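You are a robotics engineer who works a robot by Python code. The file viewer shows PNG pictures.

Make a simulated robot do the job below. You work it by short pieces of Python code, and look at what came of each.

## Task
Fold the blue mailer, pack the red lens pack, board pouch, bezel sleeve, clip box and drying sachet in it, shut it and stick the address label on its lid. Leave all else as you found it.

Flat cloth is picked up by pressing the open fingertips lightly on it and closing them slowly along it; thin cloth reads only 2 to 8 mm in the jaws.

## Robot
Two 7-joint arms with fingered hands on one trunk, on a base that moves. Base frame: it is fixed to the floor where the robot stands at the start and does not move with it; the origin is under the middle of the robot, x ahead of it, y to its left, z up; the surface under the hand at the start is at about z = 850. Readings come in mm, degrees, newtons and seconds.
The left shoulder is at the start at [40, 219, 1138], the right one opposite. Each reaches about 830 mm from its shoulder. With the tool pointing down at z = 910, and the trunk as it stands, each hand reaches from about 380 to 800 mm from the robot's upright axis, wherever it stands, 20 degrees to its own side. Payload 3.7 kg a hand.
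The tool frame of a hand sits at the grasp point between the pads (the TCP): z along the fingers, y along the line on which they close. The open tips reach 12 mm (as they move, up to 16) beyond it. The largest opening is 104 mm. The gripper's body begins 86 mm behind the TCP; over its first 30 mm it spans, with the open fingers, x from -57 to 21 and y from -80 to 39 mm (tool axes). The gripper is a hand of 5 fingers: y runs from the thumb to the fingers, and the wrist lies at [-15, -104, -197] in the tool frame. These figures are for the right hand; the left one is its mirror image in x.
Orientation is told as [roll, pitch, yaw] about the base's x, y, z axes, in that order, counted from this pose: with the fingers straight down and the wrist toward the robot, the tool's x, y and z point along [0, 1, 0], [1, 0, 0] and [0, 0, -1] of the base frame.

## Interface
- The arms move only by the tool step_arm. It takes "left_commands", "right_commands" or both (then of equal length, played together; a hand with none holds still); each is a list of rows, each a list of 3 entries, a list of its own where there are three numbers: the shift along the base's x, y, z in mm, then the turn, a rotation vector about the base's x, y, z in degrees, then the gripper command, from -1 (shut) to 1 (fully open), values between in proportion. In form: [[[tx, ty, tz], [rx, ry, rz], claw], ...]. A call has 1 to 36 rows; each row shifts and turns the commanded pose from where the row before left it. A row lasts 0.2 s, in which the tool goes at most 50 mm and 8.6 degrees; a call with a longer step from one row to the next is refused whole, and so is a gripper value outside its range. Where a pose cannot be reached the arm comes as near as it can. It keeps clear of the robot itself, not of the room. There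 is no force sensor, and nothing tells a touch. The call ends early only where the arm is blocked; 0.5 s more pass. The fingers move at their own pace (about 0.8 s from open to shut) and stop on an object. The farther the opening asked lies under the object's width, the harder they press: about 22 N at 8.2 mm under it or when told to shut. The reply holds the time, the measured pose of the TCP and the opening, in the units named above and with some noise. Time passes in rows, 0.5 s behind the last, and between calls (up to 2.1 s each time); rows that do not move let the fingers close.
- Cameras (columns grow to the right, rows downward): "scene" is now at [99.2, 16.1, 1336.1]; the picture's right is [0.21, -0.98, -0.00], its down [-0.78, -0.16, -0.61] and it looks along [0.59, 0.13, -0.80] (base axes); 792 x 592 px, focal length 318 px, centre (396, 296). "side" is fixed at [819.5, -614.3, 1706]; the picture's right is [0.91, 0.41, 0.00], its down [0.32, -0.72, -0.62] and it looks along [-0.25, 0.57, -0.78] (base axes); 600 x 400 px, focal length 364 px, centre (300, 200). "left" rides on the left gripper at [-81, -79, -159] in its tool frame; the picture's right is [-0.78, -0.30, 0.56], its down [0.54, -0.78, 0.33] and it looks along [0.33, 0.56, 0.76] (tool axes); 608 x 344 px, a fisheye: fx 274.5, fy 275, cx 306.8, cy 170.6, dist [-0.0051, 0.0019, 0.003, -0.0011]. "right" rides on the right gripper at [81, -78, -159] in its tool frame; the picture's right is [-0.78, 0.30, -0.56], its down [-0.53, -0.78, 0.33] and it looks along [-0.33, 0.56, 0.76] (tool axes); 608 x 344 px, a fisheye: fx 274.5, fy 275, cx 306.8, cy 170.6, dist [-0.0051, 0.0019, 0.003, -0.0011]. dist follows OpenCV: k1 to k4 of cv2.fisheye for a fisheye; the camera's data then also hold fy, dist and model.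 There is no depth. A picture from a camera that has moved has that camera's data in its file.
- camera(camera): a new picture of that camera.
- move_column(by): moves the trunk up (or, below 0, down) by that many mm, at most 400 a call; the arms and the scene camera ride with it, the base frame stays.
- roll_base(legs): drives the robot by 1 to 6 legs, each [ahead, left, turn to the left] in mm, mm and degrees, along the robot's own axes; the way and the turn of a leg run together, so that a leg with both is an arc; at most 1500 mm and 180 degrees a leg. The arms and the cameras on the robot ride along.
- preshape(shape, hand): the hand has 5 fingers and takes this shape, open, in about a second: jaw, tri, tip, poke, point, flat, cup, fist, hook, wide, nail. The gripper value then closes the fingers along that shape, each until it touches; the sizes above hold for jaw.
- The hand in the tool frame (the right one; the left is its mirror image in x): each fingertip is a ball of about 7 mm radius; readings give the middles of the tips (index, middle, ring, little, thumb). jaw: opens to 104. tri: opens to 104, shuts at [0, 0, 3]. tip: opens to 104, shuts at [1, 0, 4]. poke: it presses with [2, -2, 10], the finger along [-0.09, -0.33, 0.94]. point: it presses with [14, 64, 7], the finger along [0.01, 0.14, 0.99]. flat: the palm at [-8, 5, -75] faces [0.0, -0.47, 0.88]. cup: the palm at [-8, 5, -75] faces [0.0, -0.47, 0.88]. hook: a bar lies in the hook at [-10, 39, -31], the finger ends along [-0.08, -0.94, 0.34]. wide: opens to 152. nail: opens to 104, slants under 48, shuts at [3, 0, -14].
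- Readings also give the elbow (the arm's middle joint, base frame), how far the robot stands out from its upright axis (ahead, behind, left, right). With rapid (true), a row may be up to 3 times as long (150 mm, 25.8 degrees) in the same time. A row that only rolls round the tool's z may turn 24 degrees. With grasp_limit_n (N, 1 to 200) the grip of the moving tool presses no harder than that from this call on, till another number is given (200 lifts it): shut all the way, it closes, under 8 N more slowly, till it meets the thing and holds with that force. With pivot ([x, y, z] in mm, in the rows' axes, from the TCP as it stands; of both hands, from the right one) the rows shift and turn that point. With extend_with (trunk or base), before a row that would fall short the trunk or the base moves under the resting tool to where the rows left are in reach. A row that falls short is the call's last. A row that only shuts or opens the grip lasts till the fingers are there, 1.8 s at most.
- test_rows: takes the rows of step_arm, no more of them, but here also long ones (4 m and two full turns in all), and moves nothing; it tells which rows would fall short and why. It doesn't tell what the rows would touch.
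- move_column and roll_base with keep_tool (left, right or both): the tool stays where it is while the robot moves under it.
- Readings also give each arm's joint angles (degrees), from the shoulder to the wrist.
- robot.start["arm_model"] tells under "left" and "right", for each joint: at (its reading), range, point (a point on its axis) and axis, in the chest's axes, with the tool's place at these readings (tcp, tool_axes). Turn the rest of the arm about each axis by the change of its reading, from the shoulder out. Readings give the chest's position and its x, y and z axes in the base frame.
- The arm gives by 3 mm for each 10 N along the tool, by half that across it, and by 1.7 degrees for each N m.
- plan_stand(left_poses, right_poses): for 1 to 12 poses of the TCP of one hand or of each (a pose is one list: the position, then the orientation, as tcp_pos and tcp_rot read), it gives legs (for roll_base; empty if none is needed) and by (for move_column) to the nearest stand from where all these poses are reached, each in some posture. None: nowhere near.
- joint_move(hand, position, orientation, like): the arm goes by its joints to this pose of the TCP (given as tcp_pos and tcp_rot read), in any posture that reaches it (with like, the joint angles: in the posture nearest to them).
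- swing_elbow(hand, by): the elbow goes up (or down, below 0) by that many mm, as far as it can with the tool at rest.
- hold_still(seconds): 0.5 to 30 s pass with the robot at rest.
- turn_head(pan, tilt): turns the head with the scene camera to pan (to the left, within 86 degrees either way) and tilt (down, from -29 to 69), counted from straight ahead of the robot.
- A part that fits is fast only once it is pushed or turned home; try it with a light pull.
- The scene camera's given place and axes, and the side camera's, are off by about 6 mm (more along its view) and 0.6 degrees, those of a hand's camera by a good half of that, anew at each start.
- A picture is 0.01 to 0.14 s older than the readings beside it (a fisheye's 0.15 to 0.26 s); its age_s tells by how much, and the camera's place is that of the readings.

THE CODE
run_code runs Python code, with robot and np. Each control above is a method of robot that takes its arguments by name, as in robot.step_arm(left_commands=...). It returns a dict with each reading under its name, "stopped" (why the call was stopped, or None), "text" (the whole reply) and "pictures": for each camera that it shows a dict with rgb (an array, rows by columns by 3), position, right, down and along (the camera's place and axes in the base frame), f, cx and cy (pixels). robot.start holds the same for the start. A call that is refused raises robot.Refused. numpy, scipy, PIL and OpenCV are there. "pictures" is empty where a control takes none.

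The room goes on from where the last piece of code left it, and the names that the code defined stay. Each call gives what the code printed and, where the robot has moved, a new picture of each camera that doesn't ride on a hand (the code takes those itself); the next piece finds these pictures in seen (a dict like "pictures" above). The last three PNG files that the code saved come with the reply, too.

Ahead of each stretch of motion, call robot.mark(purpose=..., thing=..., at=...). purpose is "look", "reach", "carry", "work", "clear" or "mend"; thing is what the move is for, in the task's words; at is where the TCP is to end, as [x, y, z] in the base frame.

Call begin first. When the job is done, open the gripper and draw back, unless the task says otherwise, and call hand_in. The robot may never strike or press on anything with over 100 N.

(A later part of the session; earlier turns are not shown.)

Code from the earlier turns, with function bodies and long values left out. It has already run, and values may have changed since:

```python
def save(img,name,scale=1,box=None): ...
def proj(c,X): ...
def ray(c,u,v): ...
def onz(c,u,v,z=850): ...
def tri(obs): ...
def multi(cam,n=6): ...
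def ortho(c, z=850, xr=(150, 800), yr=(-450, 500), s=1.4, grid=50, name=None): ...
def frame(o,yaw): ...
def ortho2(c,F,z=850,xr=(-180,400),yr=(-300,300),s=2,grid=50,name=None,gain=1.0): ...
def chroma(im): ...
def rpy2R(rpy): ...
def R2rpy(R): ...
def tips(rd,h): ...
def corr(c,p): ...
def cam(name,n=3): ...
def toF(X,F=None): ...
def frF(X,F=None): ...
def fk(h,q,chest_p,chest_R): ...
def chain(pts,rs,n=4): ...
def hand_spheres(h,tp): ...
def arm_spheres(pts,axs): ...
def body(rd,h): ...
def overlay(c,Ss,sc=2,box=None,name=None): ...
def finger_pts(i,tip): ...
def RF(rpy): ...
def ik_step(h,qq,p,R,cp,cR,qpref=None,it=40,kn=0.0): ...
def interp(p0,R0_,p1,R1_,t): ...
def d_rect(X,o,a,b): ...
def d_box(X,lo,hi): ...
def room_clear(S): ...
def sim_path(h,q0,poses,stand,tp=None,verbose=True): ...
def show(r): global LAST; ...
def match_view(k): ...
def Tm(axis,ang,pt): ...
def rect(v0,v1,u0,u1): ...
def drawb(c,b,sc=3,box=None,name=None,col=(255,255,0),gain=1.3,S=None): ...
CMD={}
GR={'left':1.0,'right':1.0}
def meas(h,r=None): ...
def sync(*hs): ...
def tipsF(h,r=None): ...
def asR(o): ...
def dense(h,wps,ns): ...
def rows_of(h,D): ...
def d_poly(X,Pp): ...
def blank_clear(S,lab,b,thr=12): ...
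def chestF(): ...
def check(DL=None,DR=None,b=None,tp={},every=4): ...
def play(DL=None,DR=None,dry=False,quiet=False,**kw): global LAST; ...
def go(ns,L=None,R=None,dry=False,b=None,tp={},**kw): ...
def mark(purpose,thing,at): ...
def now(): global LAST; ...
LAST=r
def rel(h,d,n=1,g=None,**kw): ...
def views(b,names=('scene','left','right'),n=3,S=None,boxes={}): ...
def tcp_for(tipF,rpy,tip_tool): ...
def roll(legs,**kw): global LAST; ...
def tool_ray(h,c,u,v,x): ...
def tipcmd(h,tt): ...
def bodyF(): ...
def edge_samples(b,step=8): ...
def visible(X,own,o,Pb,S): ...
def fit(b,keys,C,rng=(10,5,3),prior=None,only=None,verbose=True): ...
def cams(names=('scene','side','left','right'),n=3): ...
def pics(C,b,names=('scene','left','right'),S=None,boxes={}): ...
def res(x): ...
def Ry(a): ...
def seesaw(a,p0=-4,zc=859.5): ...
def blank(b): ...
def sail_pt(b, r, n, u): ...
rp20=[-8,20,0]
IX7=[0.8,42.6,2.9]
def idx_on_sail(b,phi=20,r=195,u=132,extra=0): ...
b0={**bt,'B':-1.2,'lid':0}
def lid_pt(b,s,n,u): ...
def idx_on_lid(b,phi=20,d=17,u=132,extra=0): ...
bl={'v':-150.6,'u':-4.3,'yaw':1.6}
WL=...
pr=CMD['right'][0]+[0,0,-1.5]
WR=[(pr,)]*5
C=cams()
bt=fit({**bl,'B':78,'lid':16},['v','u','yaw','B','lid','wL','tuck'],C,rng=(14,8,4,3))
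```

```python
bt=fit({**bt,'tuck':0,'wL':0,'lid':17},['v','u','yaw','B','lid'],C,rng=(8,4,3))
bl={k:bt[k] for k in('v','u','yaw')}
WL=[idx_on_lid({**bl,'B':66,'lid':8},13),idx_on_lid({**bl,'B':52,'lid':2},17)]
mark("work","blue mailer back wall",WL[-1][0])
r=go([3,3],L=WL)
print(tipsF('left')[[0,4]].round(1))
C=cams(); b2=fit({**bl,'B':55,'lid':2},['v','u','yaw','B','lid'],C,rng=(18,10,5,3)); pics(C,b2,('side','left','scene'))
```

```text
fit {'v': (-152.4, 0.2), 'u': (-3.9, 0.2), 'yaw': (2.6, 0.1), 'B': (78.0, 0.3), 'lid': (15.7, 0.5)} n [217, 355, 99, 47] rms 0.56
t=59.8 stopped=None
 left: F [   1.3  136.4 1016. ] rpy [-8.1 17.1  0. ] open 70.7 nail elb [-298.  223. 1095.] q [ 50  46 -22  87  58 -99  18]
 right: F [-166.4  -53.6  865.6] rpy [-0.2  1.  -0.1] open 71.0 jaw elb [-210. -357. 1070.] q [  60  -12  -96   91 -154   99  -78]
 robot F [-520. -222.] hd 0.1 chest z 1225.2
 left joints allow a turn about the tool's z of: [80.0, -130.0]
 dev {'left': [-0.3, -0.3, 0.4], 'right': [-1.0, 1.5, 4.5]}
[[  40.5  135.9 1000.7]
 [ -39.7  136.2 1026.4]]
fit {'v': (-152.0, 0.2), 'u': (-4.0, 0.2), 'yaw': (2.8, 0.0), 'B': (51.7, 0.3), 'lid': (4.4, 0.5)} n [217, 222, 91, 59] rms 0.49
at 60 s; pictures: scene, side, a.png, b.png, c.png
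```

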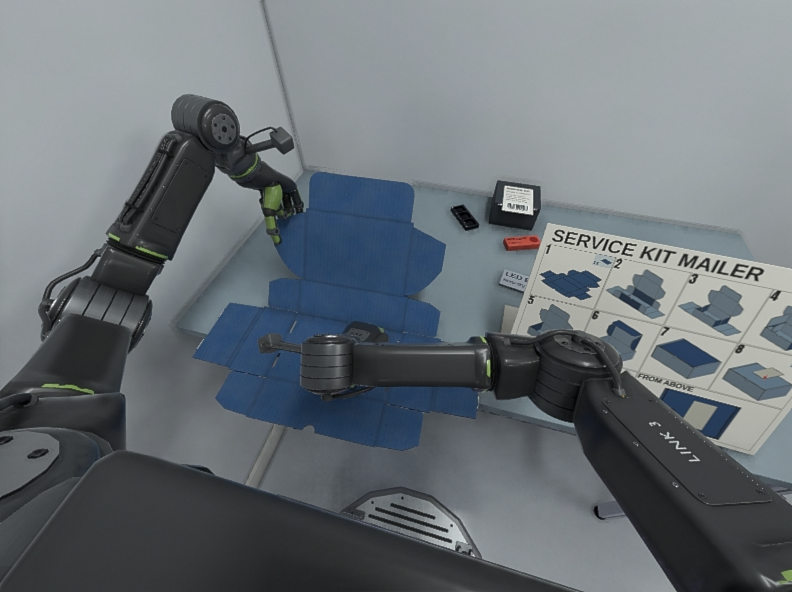

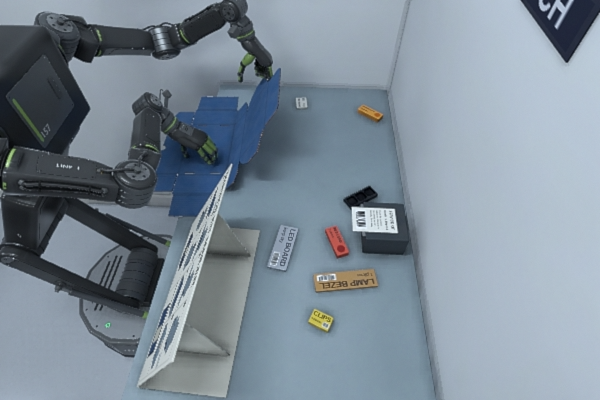

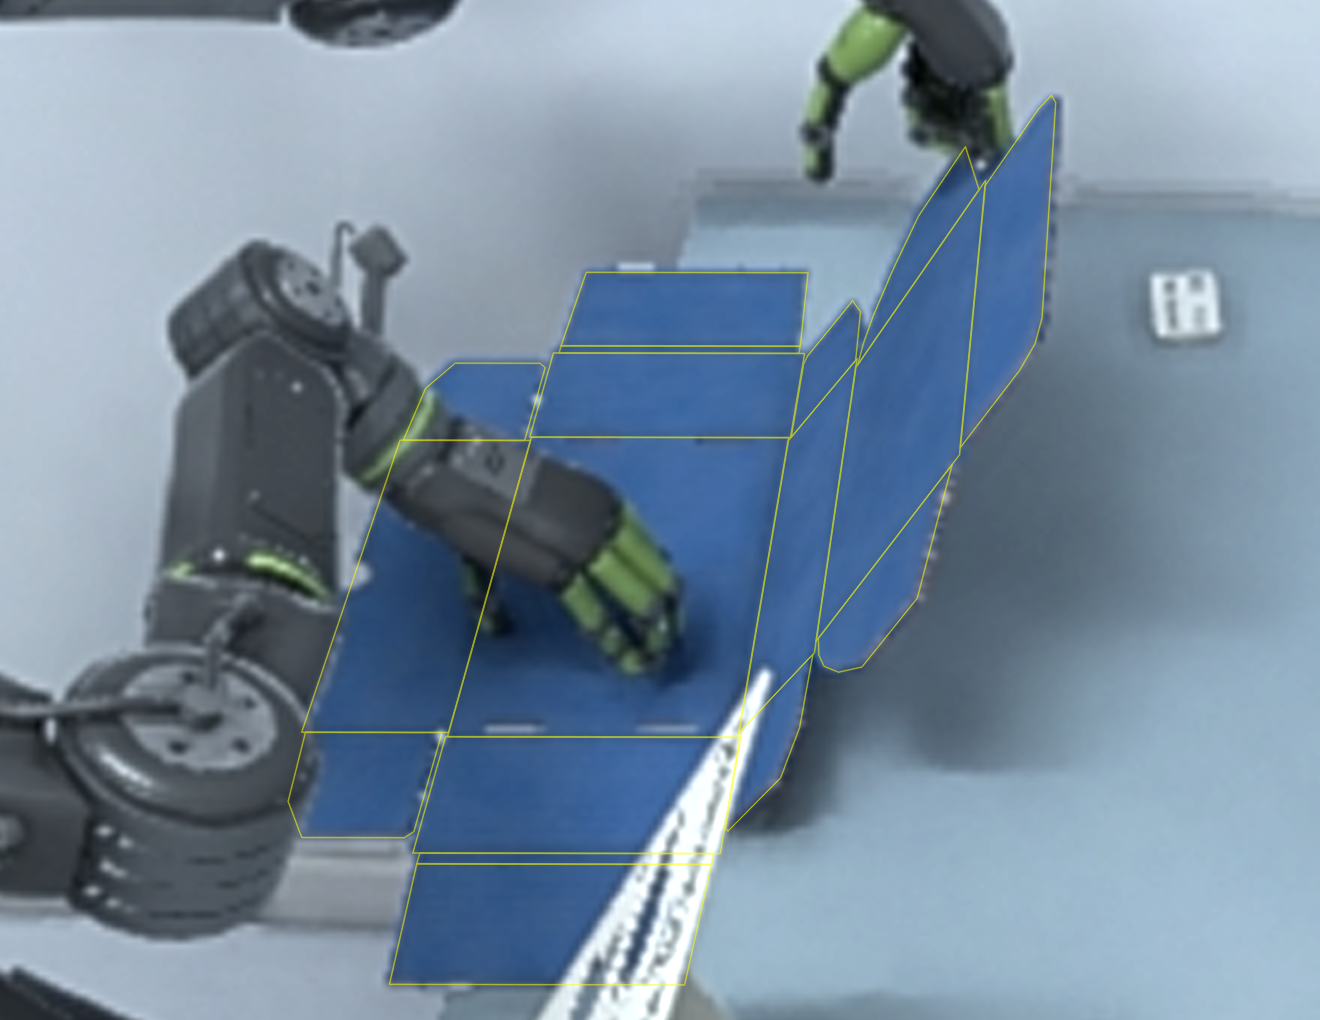

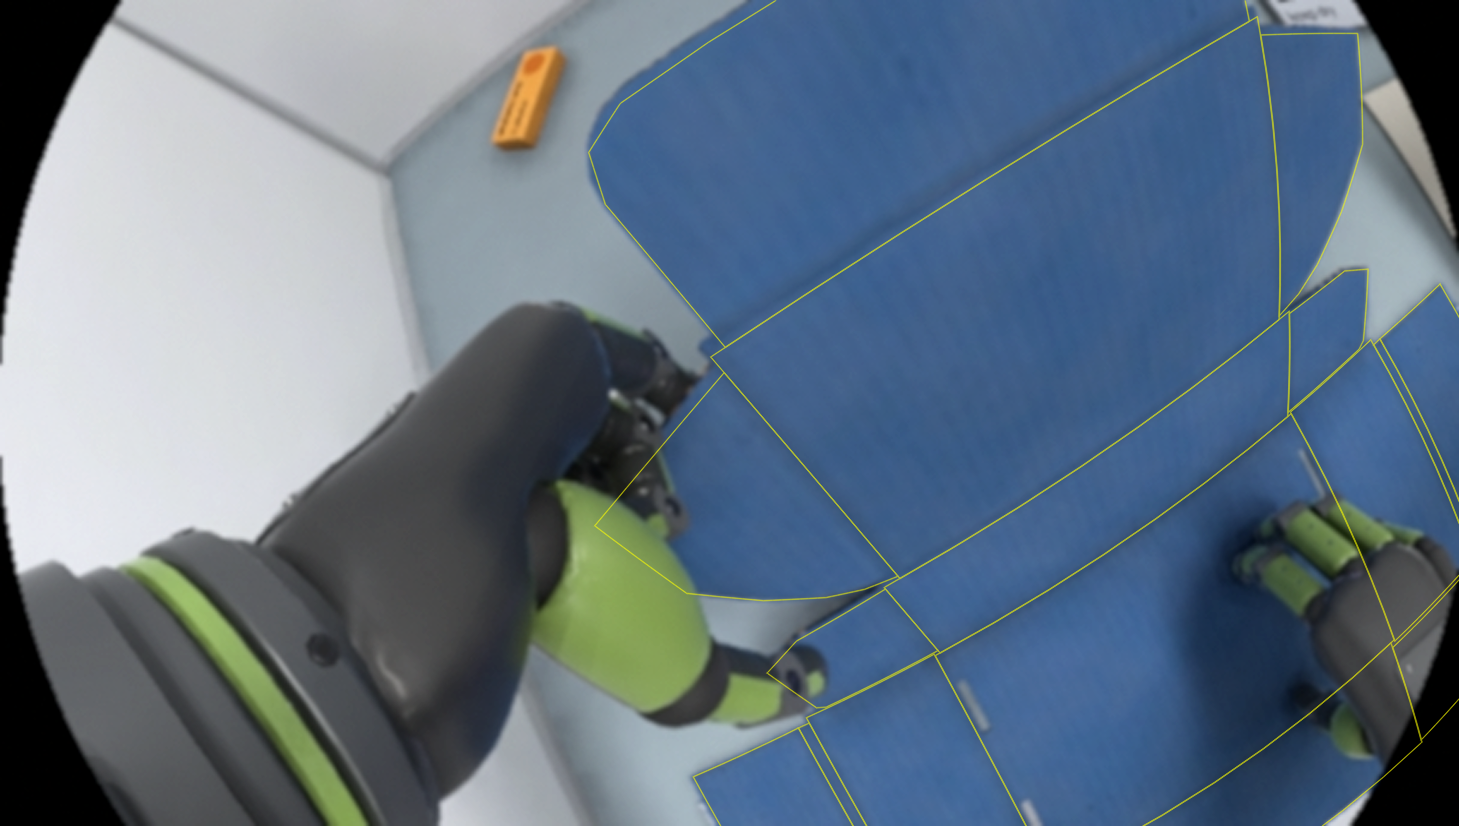

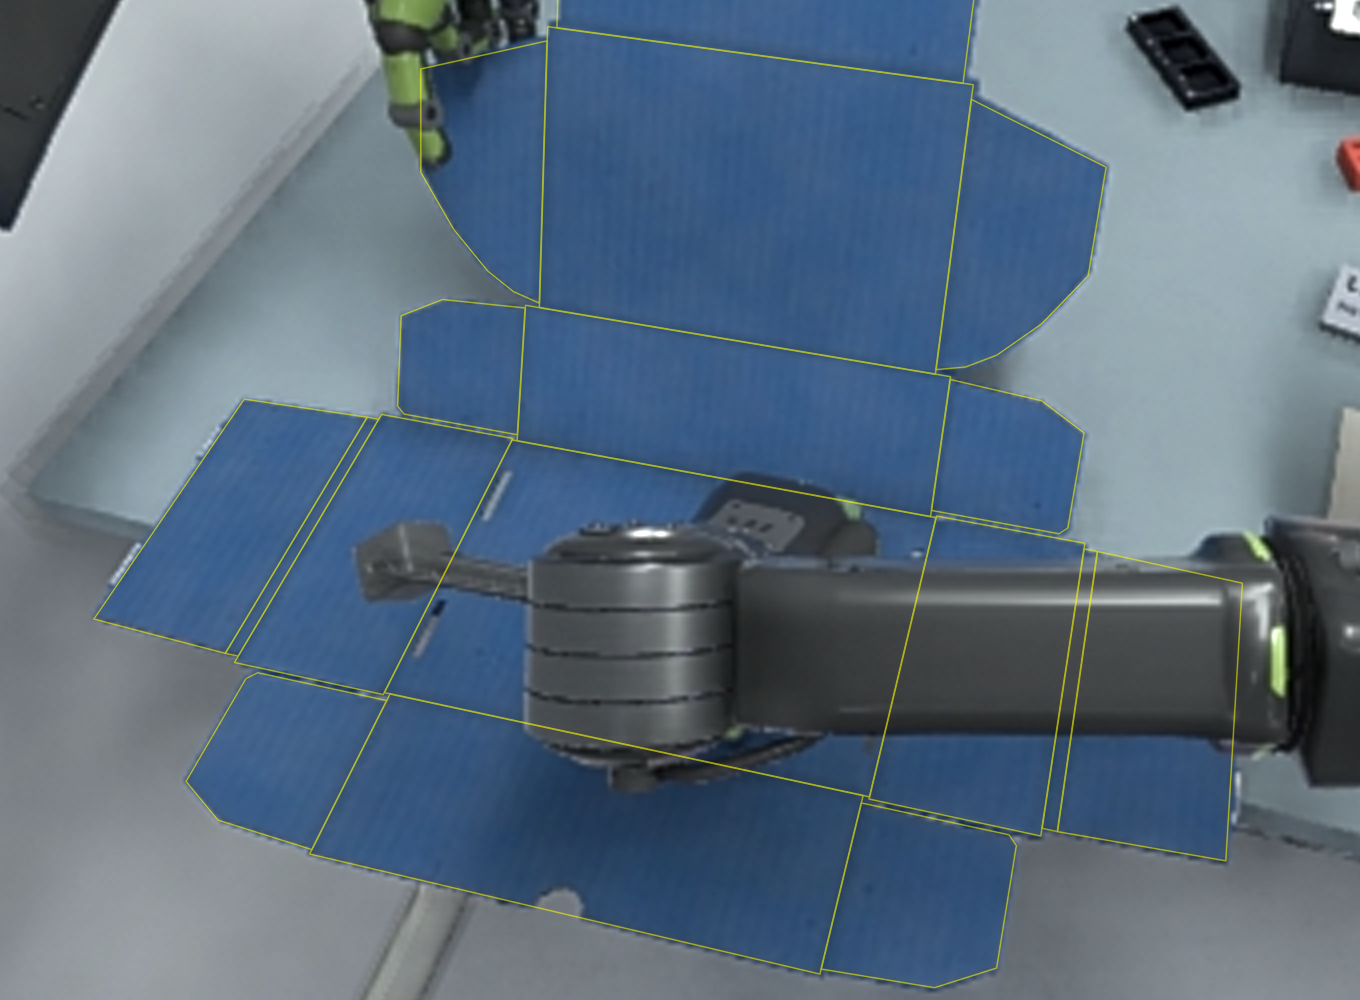

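```python
WL=[idx_on_lid({**bl,'B':42,'lid':2},20,d=14)]
r=go([3],L=WL)
print(tipsF('left')[[0,4]].round(1))
C=cams(); b2=fit({**bl,'B':47,'lid':2},['v','u','yaw','B','lid'],C,rng=(18,10,5,3)); pics(C,b2,('side','left'))
```

```text
t=60.8 stopped=None
 left: F [ 28.4 136.5 995.3] rpy [-8.4 20.2 -0.1] open 70.7 nail elb [-274.  203. 1101.] q [ 55  42 -26  75  56 -97  14]
 right: F [-166.1  -54.4  865.5] rpy [-0.1  1.  -0.1] open 70.7 jaw elb [-210. -357. 1070.] q [  60  -12  -96   91 -154   99  -78]
 robot F [-520. -222.] hd 0.1 chest z 1225.2
 left joints allow a turn about the tool's z of: [60.0, -110.0]
 dev {'left': [-1.2, -1.3, 0.5], 'right': [-0.6, 0.7, 4.4]}
[[  66.8  136.   977.9]
 [ -12.   136.4 1007.9]]
fit {'v': (-151.0, 0.2), 'u': (-5.0, 0.2), 'yaw': (2.8, 0.1), 'B': (43.3, 0.5), 'lid': (3.2, 0.8)} n [217, 223, 83, 57] rms 0.64
at 61 s; pictures: scene, side, a.png, b.png
```

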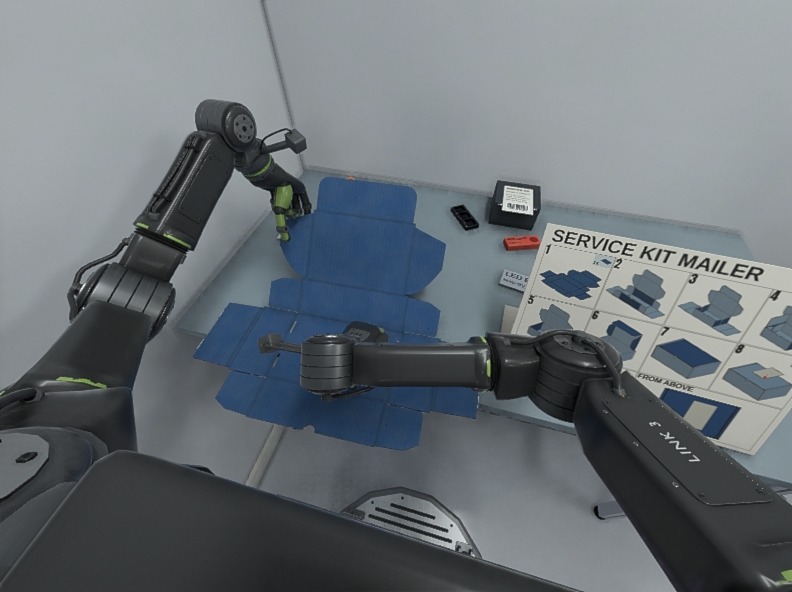

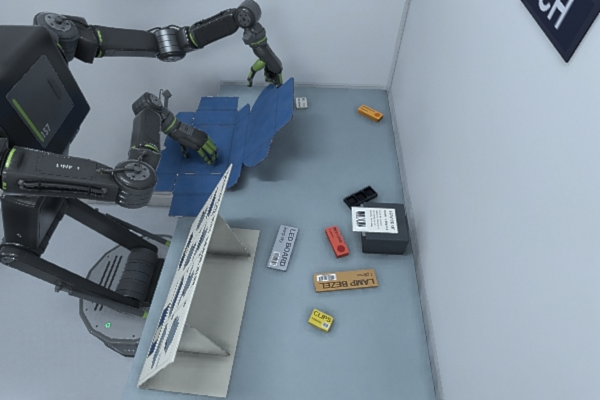

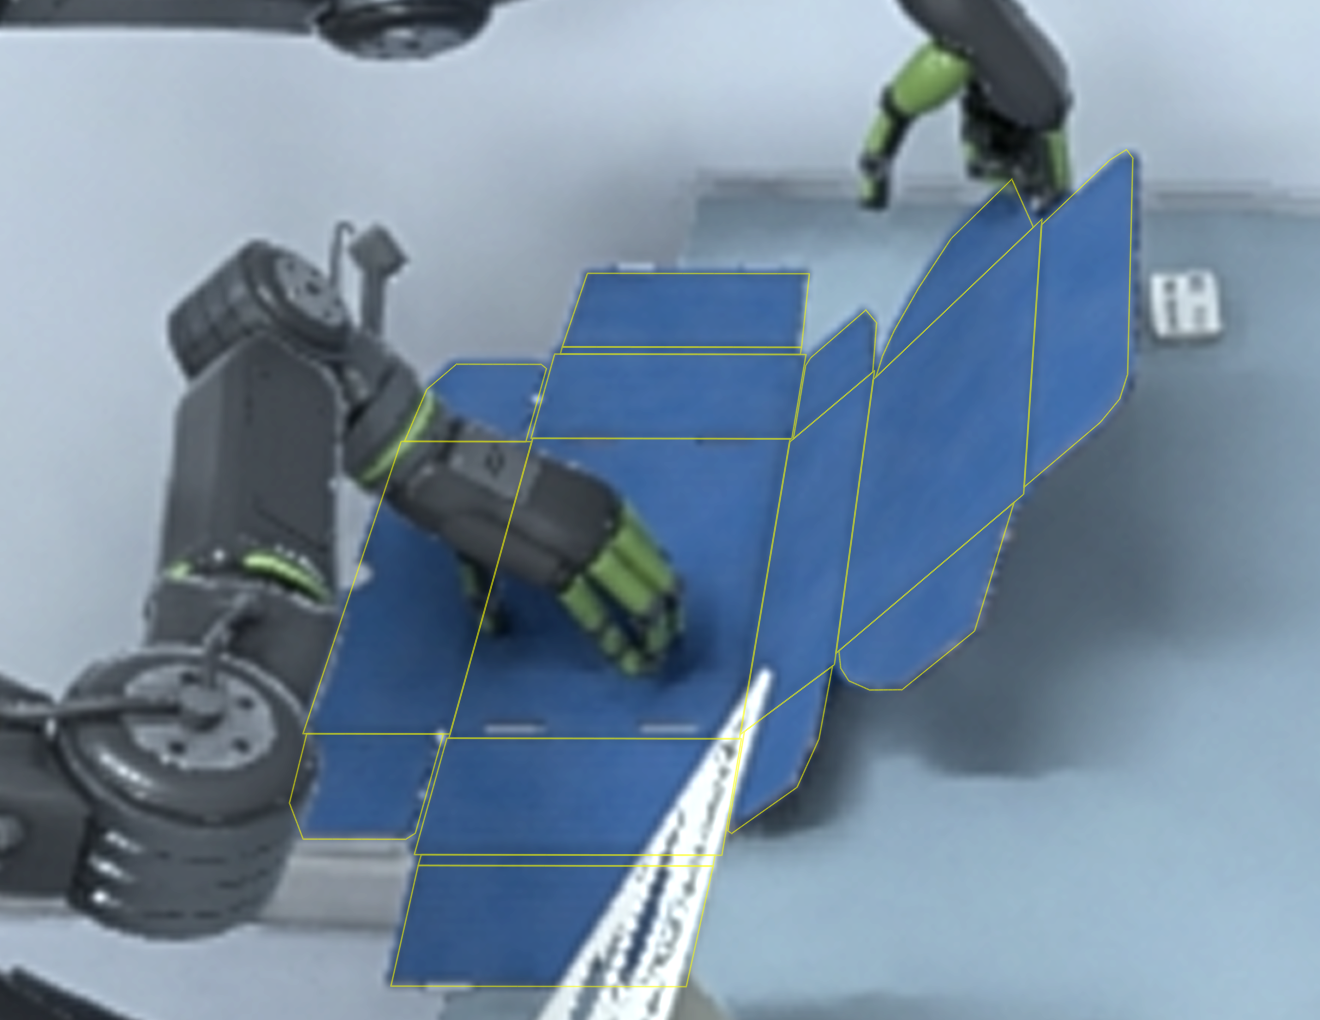

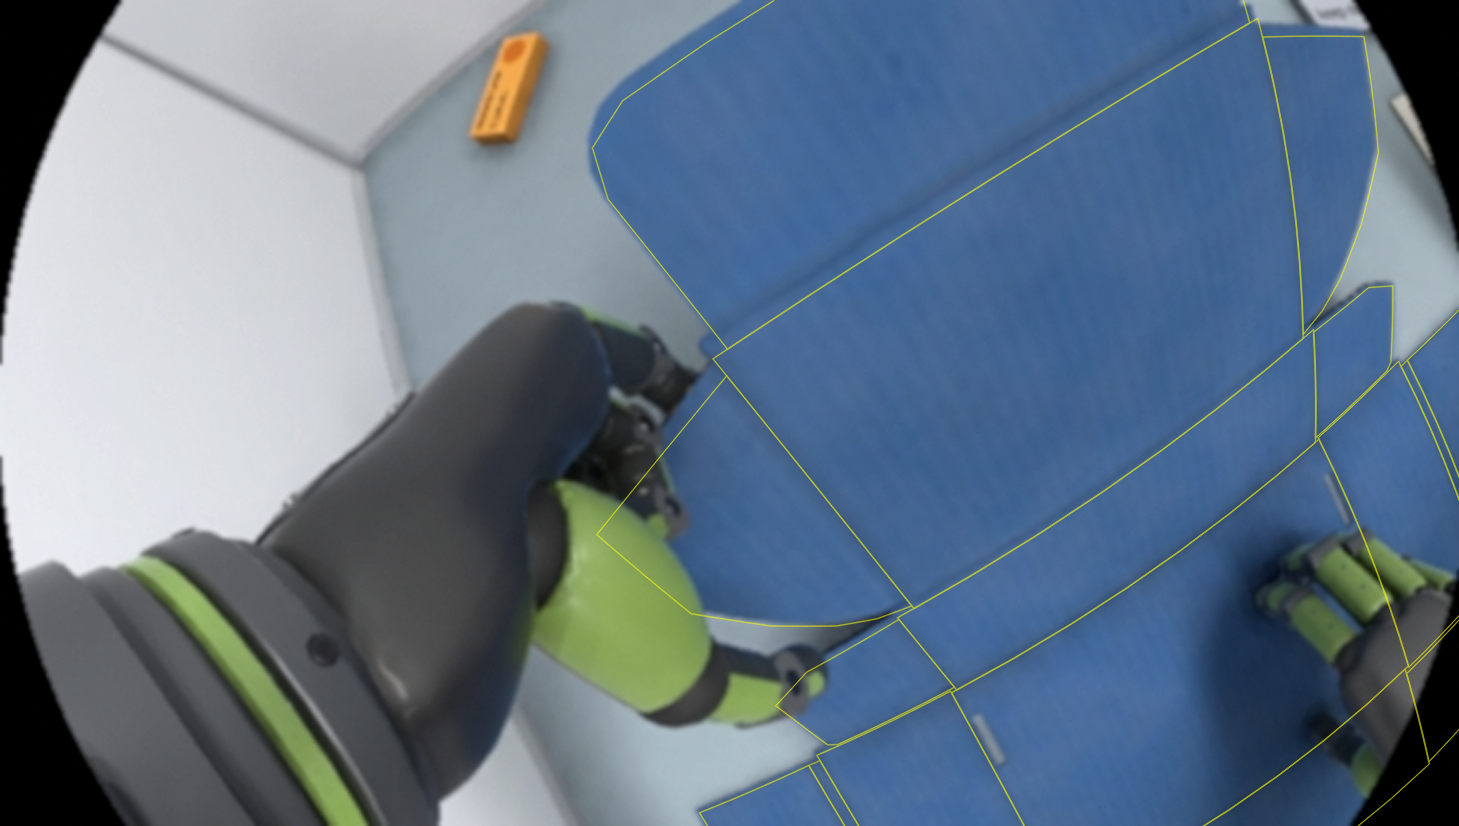

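```python
C2=cams(n=5); b3=fit(b2,['v','u','yaw','B','lid'],C2,rng=(8,5,3))
for k in ('scene','side'): fit(b3,['B','lid'],{k:C2[k]},rng=(4,3)); fit(b3,['B','lid'],{k:C[k]},rng=(4,3))
save(np.hstack([C['left']['rgb'][110:240,230:350],C2['left']['rgb'][110:240,230:350]])*1.0*1.0,'a.png',6)
im=C2['left']['rgb'][130:210,245:325].astype(float); save(np.clip(im*2.2,0,255),'b.png',14)
print(np.abs(C2['side']['rgb'].astype(int)-C['side']['rgb']).max())
```

```text
fit {'v': (-151.0, 0.2), 'u': (-5.0, 0.2), 'yaw': (2.7, 0.1), 'B': (43.2, 0.5), 'lid': (3.4, 0.7)} n [219, 223, 83, 59] rms 0.66
fit {'B': (45.8, 1.4), 'lid': (0.3, 2.1)} n [212] rms 0.47
fit {'B': (45.8, 1.4), 'lid': (0.3, 2.0)} n [212] rms 0.47
fit {'B': (47.5, 0.9), 'lid': (-3.3, 1.3)} n [223] rms 0.52
fit {'B': (47.6, 0.9), 'lid': (-3.6, 1.3)} n [220] rms 0.53
3
at 61 s; pictures: a.png, b.png
```

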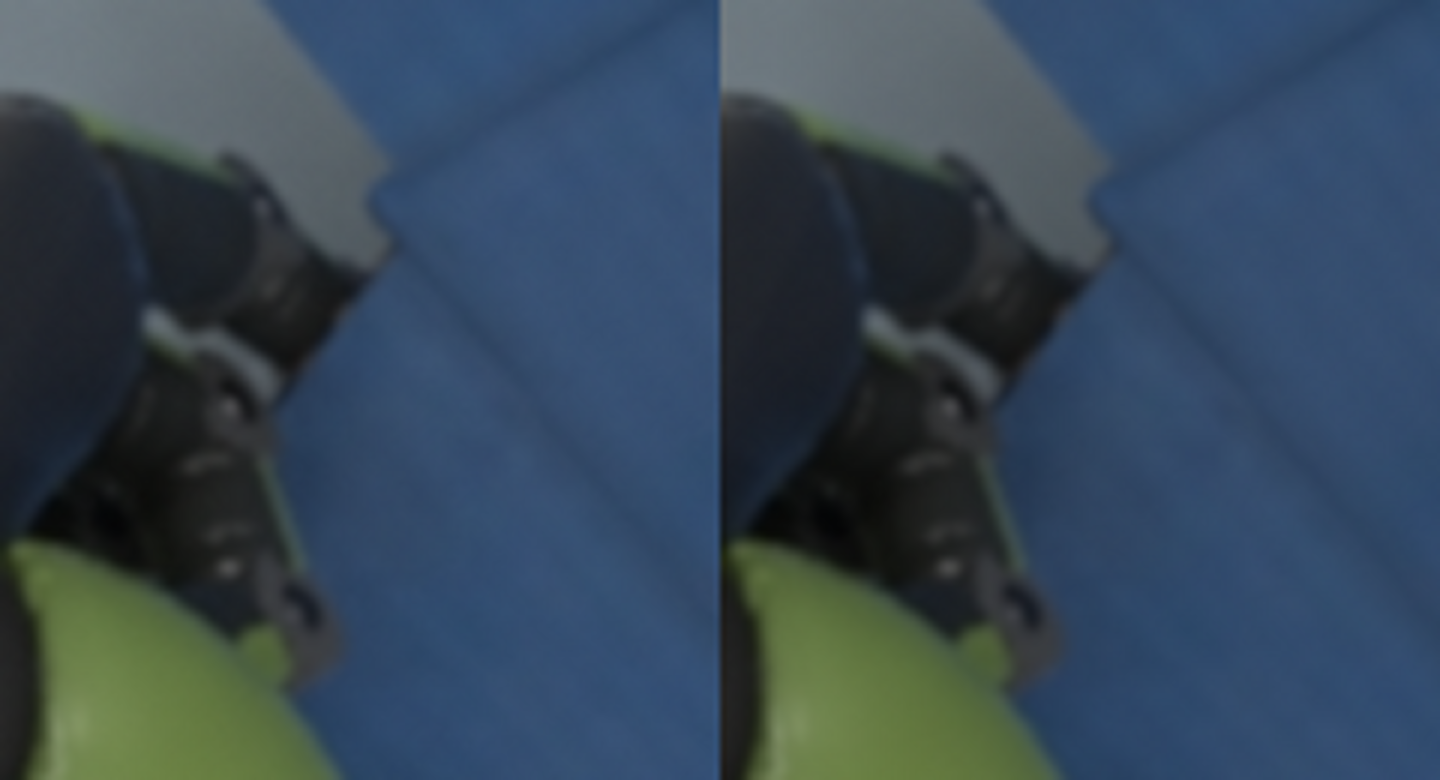

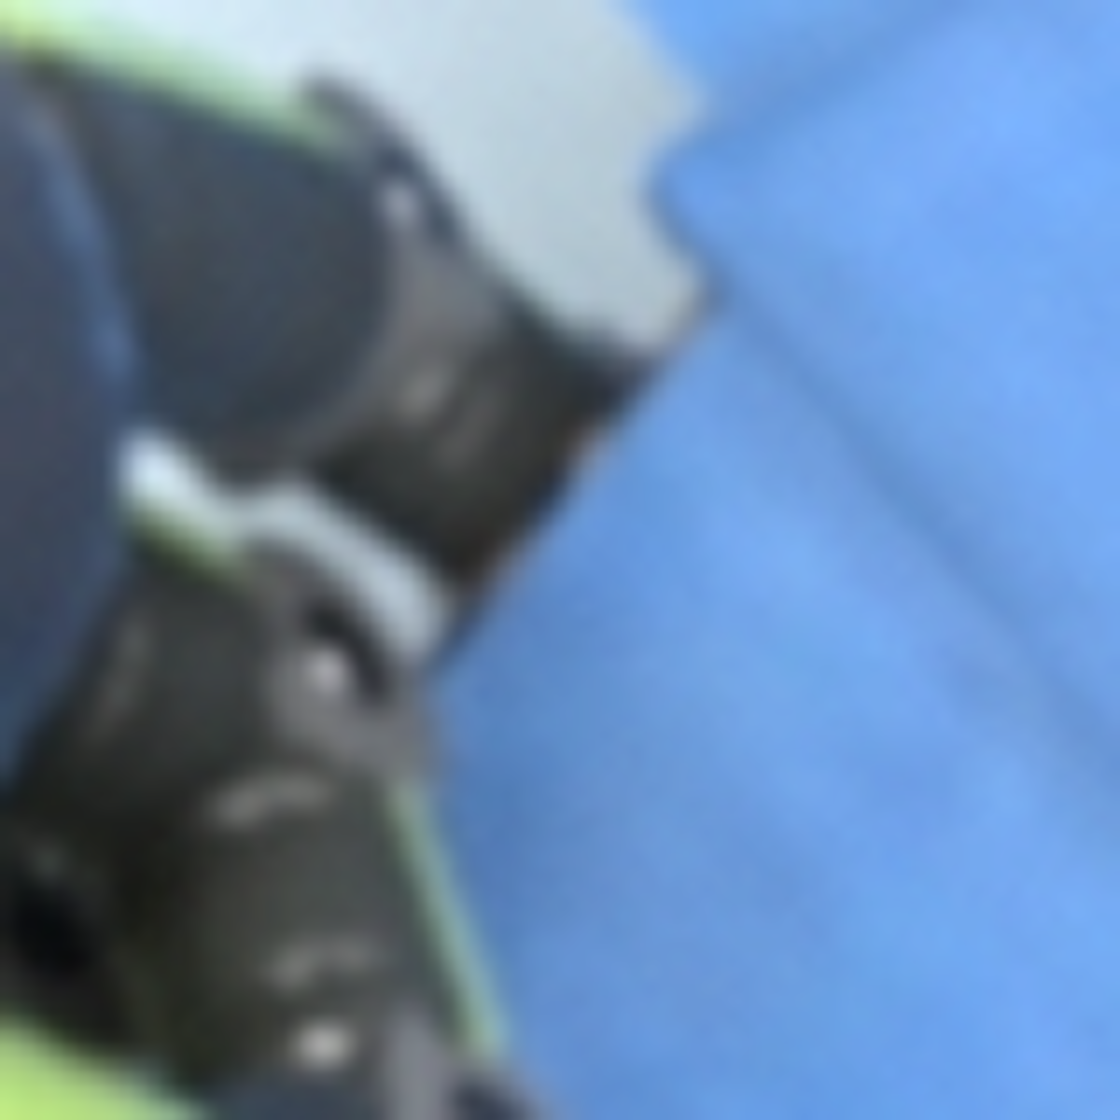

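```python
mark("clear","blue mailer back wall",CMD['left'][0]+[22,12,30])
r=go([4],L=[(CMD['left'][0]+[22,12,30],None,0.6)])
C=cams(); b2=fit({**bl,'B':45,'lid':0},['B'],{k:C[k] for k in ('scene','side')},rng=(25,14,6,3)); b2=fit(b2,['v','u','yaw','B','lid'],C,rng=(6,3)); pics(C,b2,('side','left'))
```

```text
t=61.8 stopped=None
 left: F [  51.2  148.4 1024.9] rpy [-8.4 20.1  0. ] open 80.7 nail elb [-250.  193. 1126.] q [ 62  40 -28  66  54 -99   9]
 right: F [-166.1  -54.3  865.8] rpy [-0.   1.1  0. ] open 70.7 jaw elb [-210. -359. 1075.] q [  60  -11  -96   91 -154   99  -78]
 robot F [-520. -222.] hd 0.1 chest z 1225.2
 left joints allow a turn about the tool's z of: [50.0, -100.0]
 dev {'left': [-0.5, -1.5, 0.1], 'right': [-0.6, 0.8, 4.7]}
fit {'B': (44.8, 0.1)} n [229, 235] rms 0.47
fit {'v': (-151.6, 0.2), 'u': (-4.3, 0.2), 'yaw': (2.8, 0.0), 'B': (43.4, 0.4), 'lid': (2.3, 0.6)} n [229, 234, 85, 63] rms 0.57
at 62 s; pictures: scene, side, a.png, b.png
```

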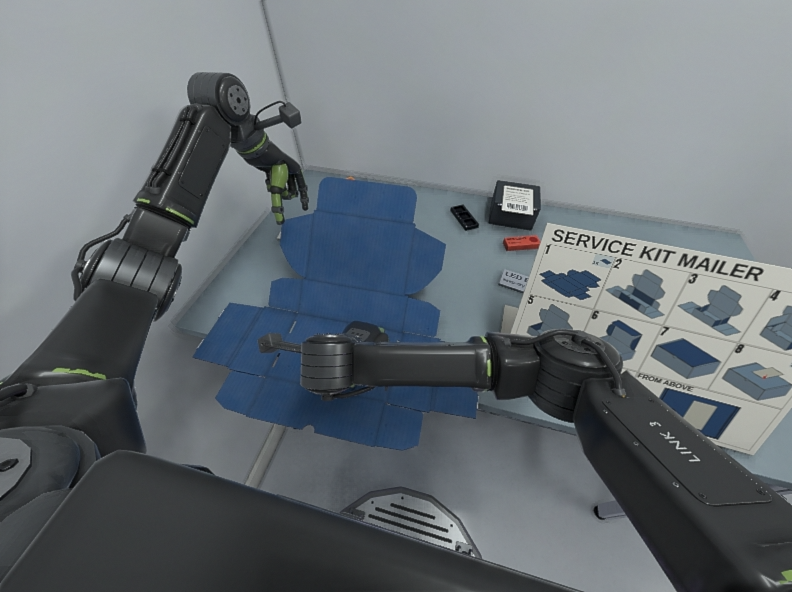

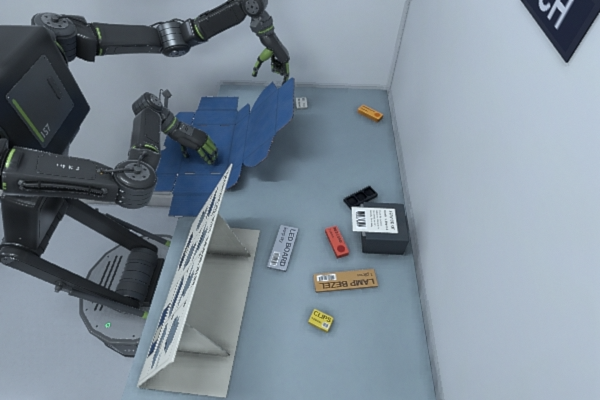

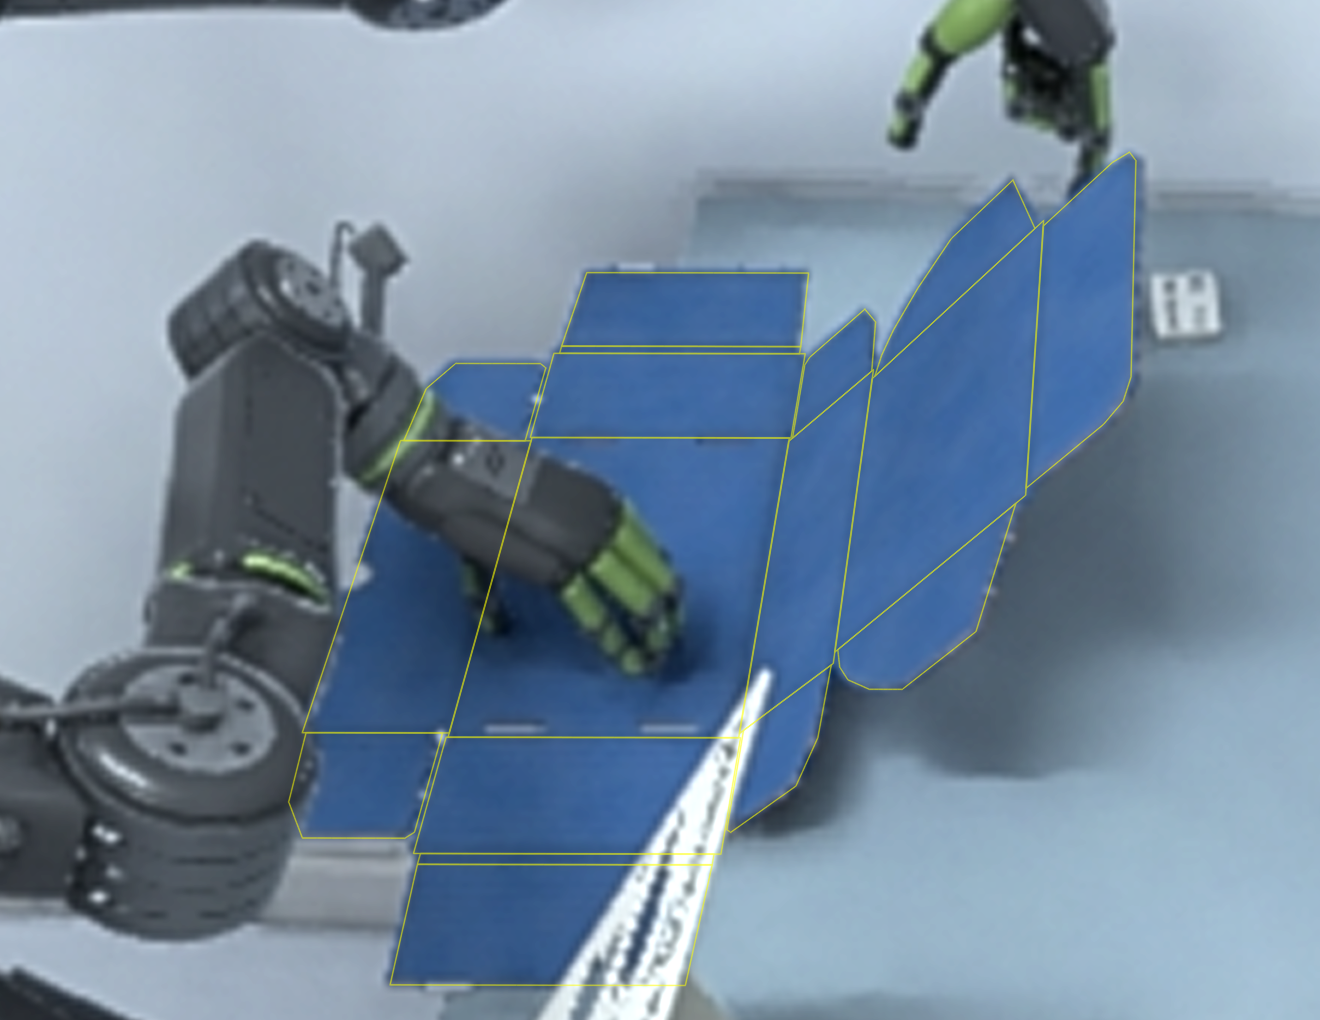

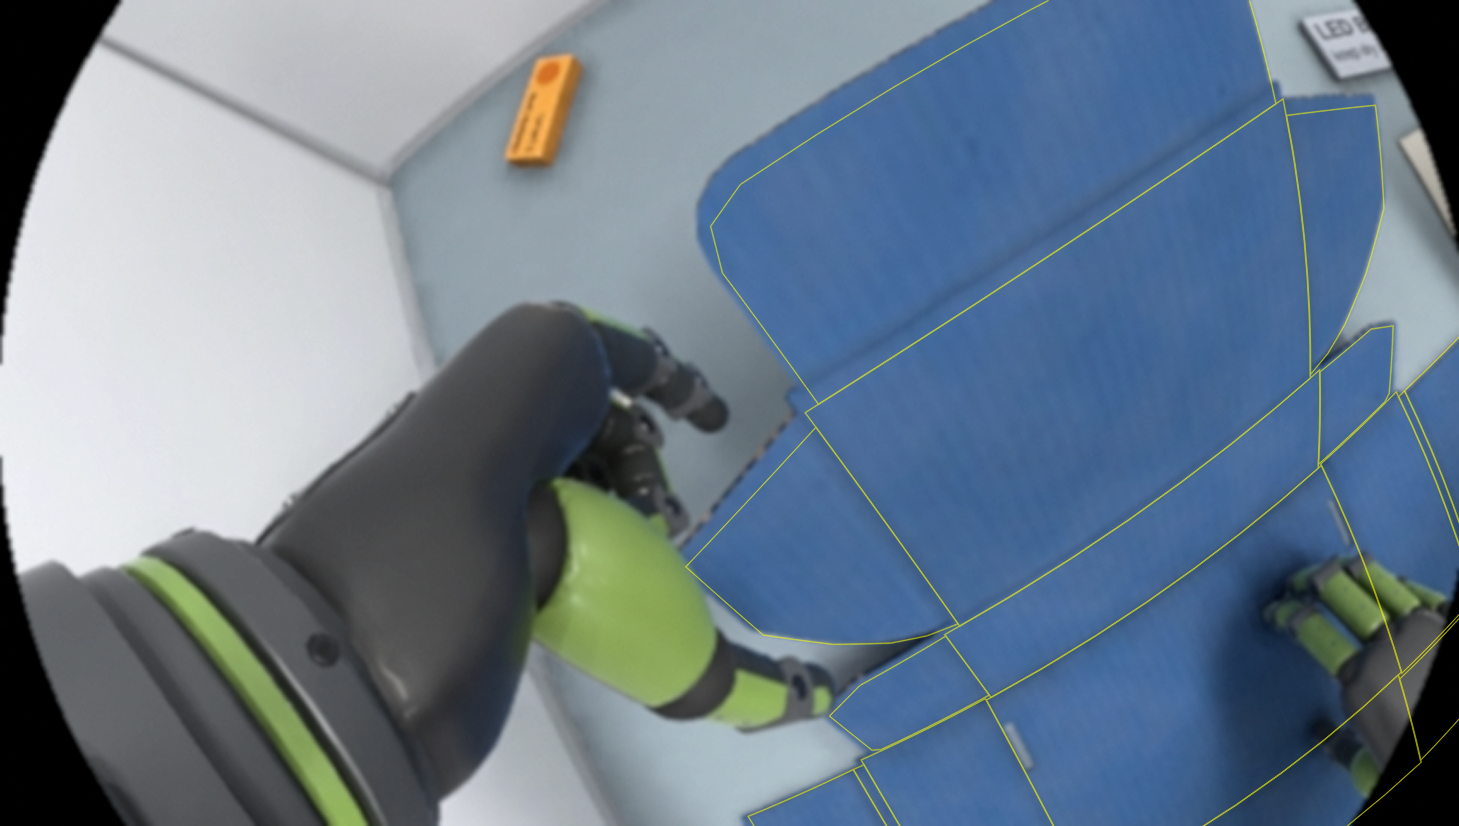

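```python
bl={'v':-151.8,'u':-4.2,'yaw':2.8}
FL=[[18,100,-24],[-9,106,-20],[-32,101,-23],[-53,84,-36],[42,0,-50]]
def idx_on_lid(b,phi=20,d=17,u=131,extra=0):
    th=b.get('B',0)+b.get('lid',0); g=np.radians(max(77-phi-th,0)); n=-(8/np.cos(g)+d*np.tan(g))-extra
    rp=[-8,phi,0]; return (tcp_for(lid_pt(b,134-d,n,u),rp,IX7),rp)
seqL=[idx_on_lid({**bl,'B':45},0,d=-14,extra=30),idx_on_lid({**bl,'B':45},0,d=14,extra=4),idx_on_lid({**bl,'B':62,'lid':9},0),idx_on_lid({**bl,'B':80,'lid':16},0),idx_on_lid({**bl,'B':100,'lid':18},3),idx_on_lid({**bl,'B':122,'lid':22},8)]
stand=(-640,-222,0,1225)
ql=sim_path('left',LAST['left_joint angles'],seqL,stand,LAST['left_fingertips'])
rpF=[0,-8,0]; pF=tcp_for([-125,-45,859],rpF,FL[1])
qr=sim_path('right',LAST['right_joint angles'],[(pF,rpF)],stand,FL)
def placed(h,p,rp,tp):
    S,lab=hand_spheres(h,tp); S[:,:3]=S[:,:3]@asR(rp).T+p; return S,lab
SR,labR=placed('right',pF,rpF,FL); SL,labL=placed('left',*seqL[-1],LAST['left_fingertips'])
for B_,l_ in ((110,20),(122,22),(130,24)): print(B_,blank_clear(SR,labR,{**bl,'B':B_,'lid':l_},30))
print(blank_clear(SL,labL,{**bl,'B':122,'lid':22},30),(np.linalg.norm(SL[:,None,:3]-SR[None,:,:3],axis=2)-SL[:,None,3]-SR[None,:,3]).min())
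```

```text
left [ 56.19028172 138.82387993 991.88438883] [-8, 0, 0] q [ 67.  29. -28.  41.  48. -67.  -4.] err 0 0 elb [-334.  141. 1134.] {'Lwall': 119, 'Bwall': 375, 'board': 379, 'table': 130, 'disp': 452}
left [ 30.40911347 137.56297045 978.0983933 ] [-8, 0, 0] q [ 60.  33. -27.  54.  49. -69.   1.] err 0 0 elb [-359.  162. 1105.] {'Lwall': 124, 'Bwall': 378, 'board': 379, 'table': 116, 'disp': 454}
left [ -40.95435631  134.07271449 1029.89514601] [-8, 0, 0] q [ 51.  43. -22.  81.  52. -81.  13.] err 0 0 elb [-406.  210. 1093.] {'Lwall': 97, 'Bwall': 409, 'board': 382, 'table': 122, 'disp': 469}
left [-115.30425657  130.43639771 1047.50860233] [-8, 0, 0] q [ 40.  53. -15. 100.  58. -86.  22.] err 0 0 elb [-460.  246. 1089.] {'Lwall': 62, 'Bwall': 481, 'board': 407, 'table': 170, 'disp': 518}
left [-185.3385393   127.00065875 1039.59937721] [-8, 3, 0] q [ 27.  61.  -7. 114.  64. -87.  29.] err 0 0 elb [-514.  273. 1095.] {'Lwall': 37, 'Bwall': 555, 'board': 438, 'table': 175, 'disp': 569}
left [-254.16128496  123.6045745  1000.92557238] [-8, 8, 0] q [  3.  65.   8. 124.  66. -84.  32.] err 0 0 elb [-575.  287. 1098.] {'Lwall': 25, 'Bwall': 622, 'board': 449, 'table': 135, 'disp': 618}
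right [-227.18495327  -36.          824.44228992] [0, -8, 0] q [  64.  -17. -108.   74. -156.   85.  -73.] err 0 0 elb [-337. -331. 1091.] {'Lwall': 294, 'Bwall': 605, 'board': 219, 'table': 1, 'disp': 502}
110 {'base': (-1, 'f1'), 'F': (2, 'f4')}
122 {'base': (-1, 'f1'), 'F': (2, 'f4'), 'tuck': (27, 'wrist')}
130 {'base': (-1, 'f1'), 'F': (2, 'f4'), 'B': (26, 'f1'), 'lid': (17, 'wrist'), 'tuck': (-13, 'wrist')}
{'lid': (14, 'f0'), 'tuck': (25, 'f4'), 'wL': (1, 'f0')} 48.06656086272025
at 62 s; pictures: none, as the robot has not moved
```

```python
mark("reach","blue mailer base",pF)
r=go([5],L=[(seqL[0][0]+[-6,0,6],seqL[0][1],0.35)],R=[(CMD['right'][0]+[0,12,28],[0,-4,0])])
r=roll([[-120,0,0]],keep_tool='left')
r=robot.preshape(shape='flat',hand='right'); show(r); GR['right']=1.0; print(r['right_fingertips'])
C=cams(); pics(C,{**bl,'B':44.5},('side','right'))
```

```text
t=63.9 stopped=None
 left: F [ 50.2 137.7 997.1] rpy [-8.  0.  0.] open 70.6 nail elb [-318.  225. 1072.] q [ 41  47 -19  90  52 -79  16]
 right: F [-165.2  -43.1  889. ] rpy [ 0.1 -4.1 -0.1] open 71.1 jaw elb [-208. -342. 1083.] q [  63  -14  -98   93 -156  103  -76]
 robot F [-520. -222.] hd 0.1 chest z 1224.8
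 left joints allow a turn about the tool's z of: [90.0, -140.0]
 right joints allow a turn about the tool's z of: [20.0, -90.0]
 dev {'left': [0.0, -1.1, -0.8], 'right': [0.3, -0.0, -0.1]}
t=67.0 stopped=None
 left: F [ 51.6 135.8 997.6] rpy [-8.   0.  -0.1] open 70.6 nail elb [-340.  148. 1122.] q [ 65  30 -26  49  47 -70  -1]
 right: F [-284.1  -43.   888. ] rpy [ 0.1 -4.1 -0.2] open 71.1 jaw elb [-326. -345. 1082.] q [  63  -14  -98   93 -156  103  -76]
 robot F [-638. -224.] hd 0.7 chest z 1224.6
t=67.9 stopped=None
 left: F [ 51.2 135.7 998.1] rpy [-8.   0.  -0.1] open 70.6 nail elb [-342.  149. 1122.] q [ 65  30 -26  49  47 -70   0]
 right: F [-285.1  -43.8  888.6] rpy [ 0.1 -4.1 -0.2] open 96.0 flat elb [-327. -344. 1080.] q [  63  -14  -98   93 -156  103  -76]
 robot F [-638. -224.] hd 0.7 chest z 1224.6
[[11.0, 91.6, -19.8], [-11.6, 100.3, -14.3], [-32.5, 91.3, -18.0], [-53.0, 70.6, -29.7], [46.6, 52.7, -45.9]]
at 68 s; pictures: scene, side, a.png, b.png
```

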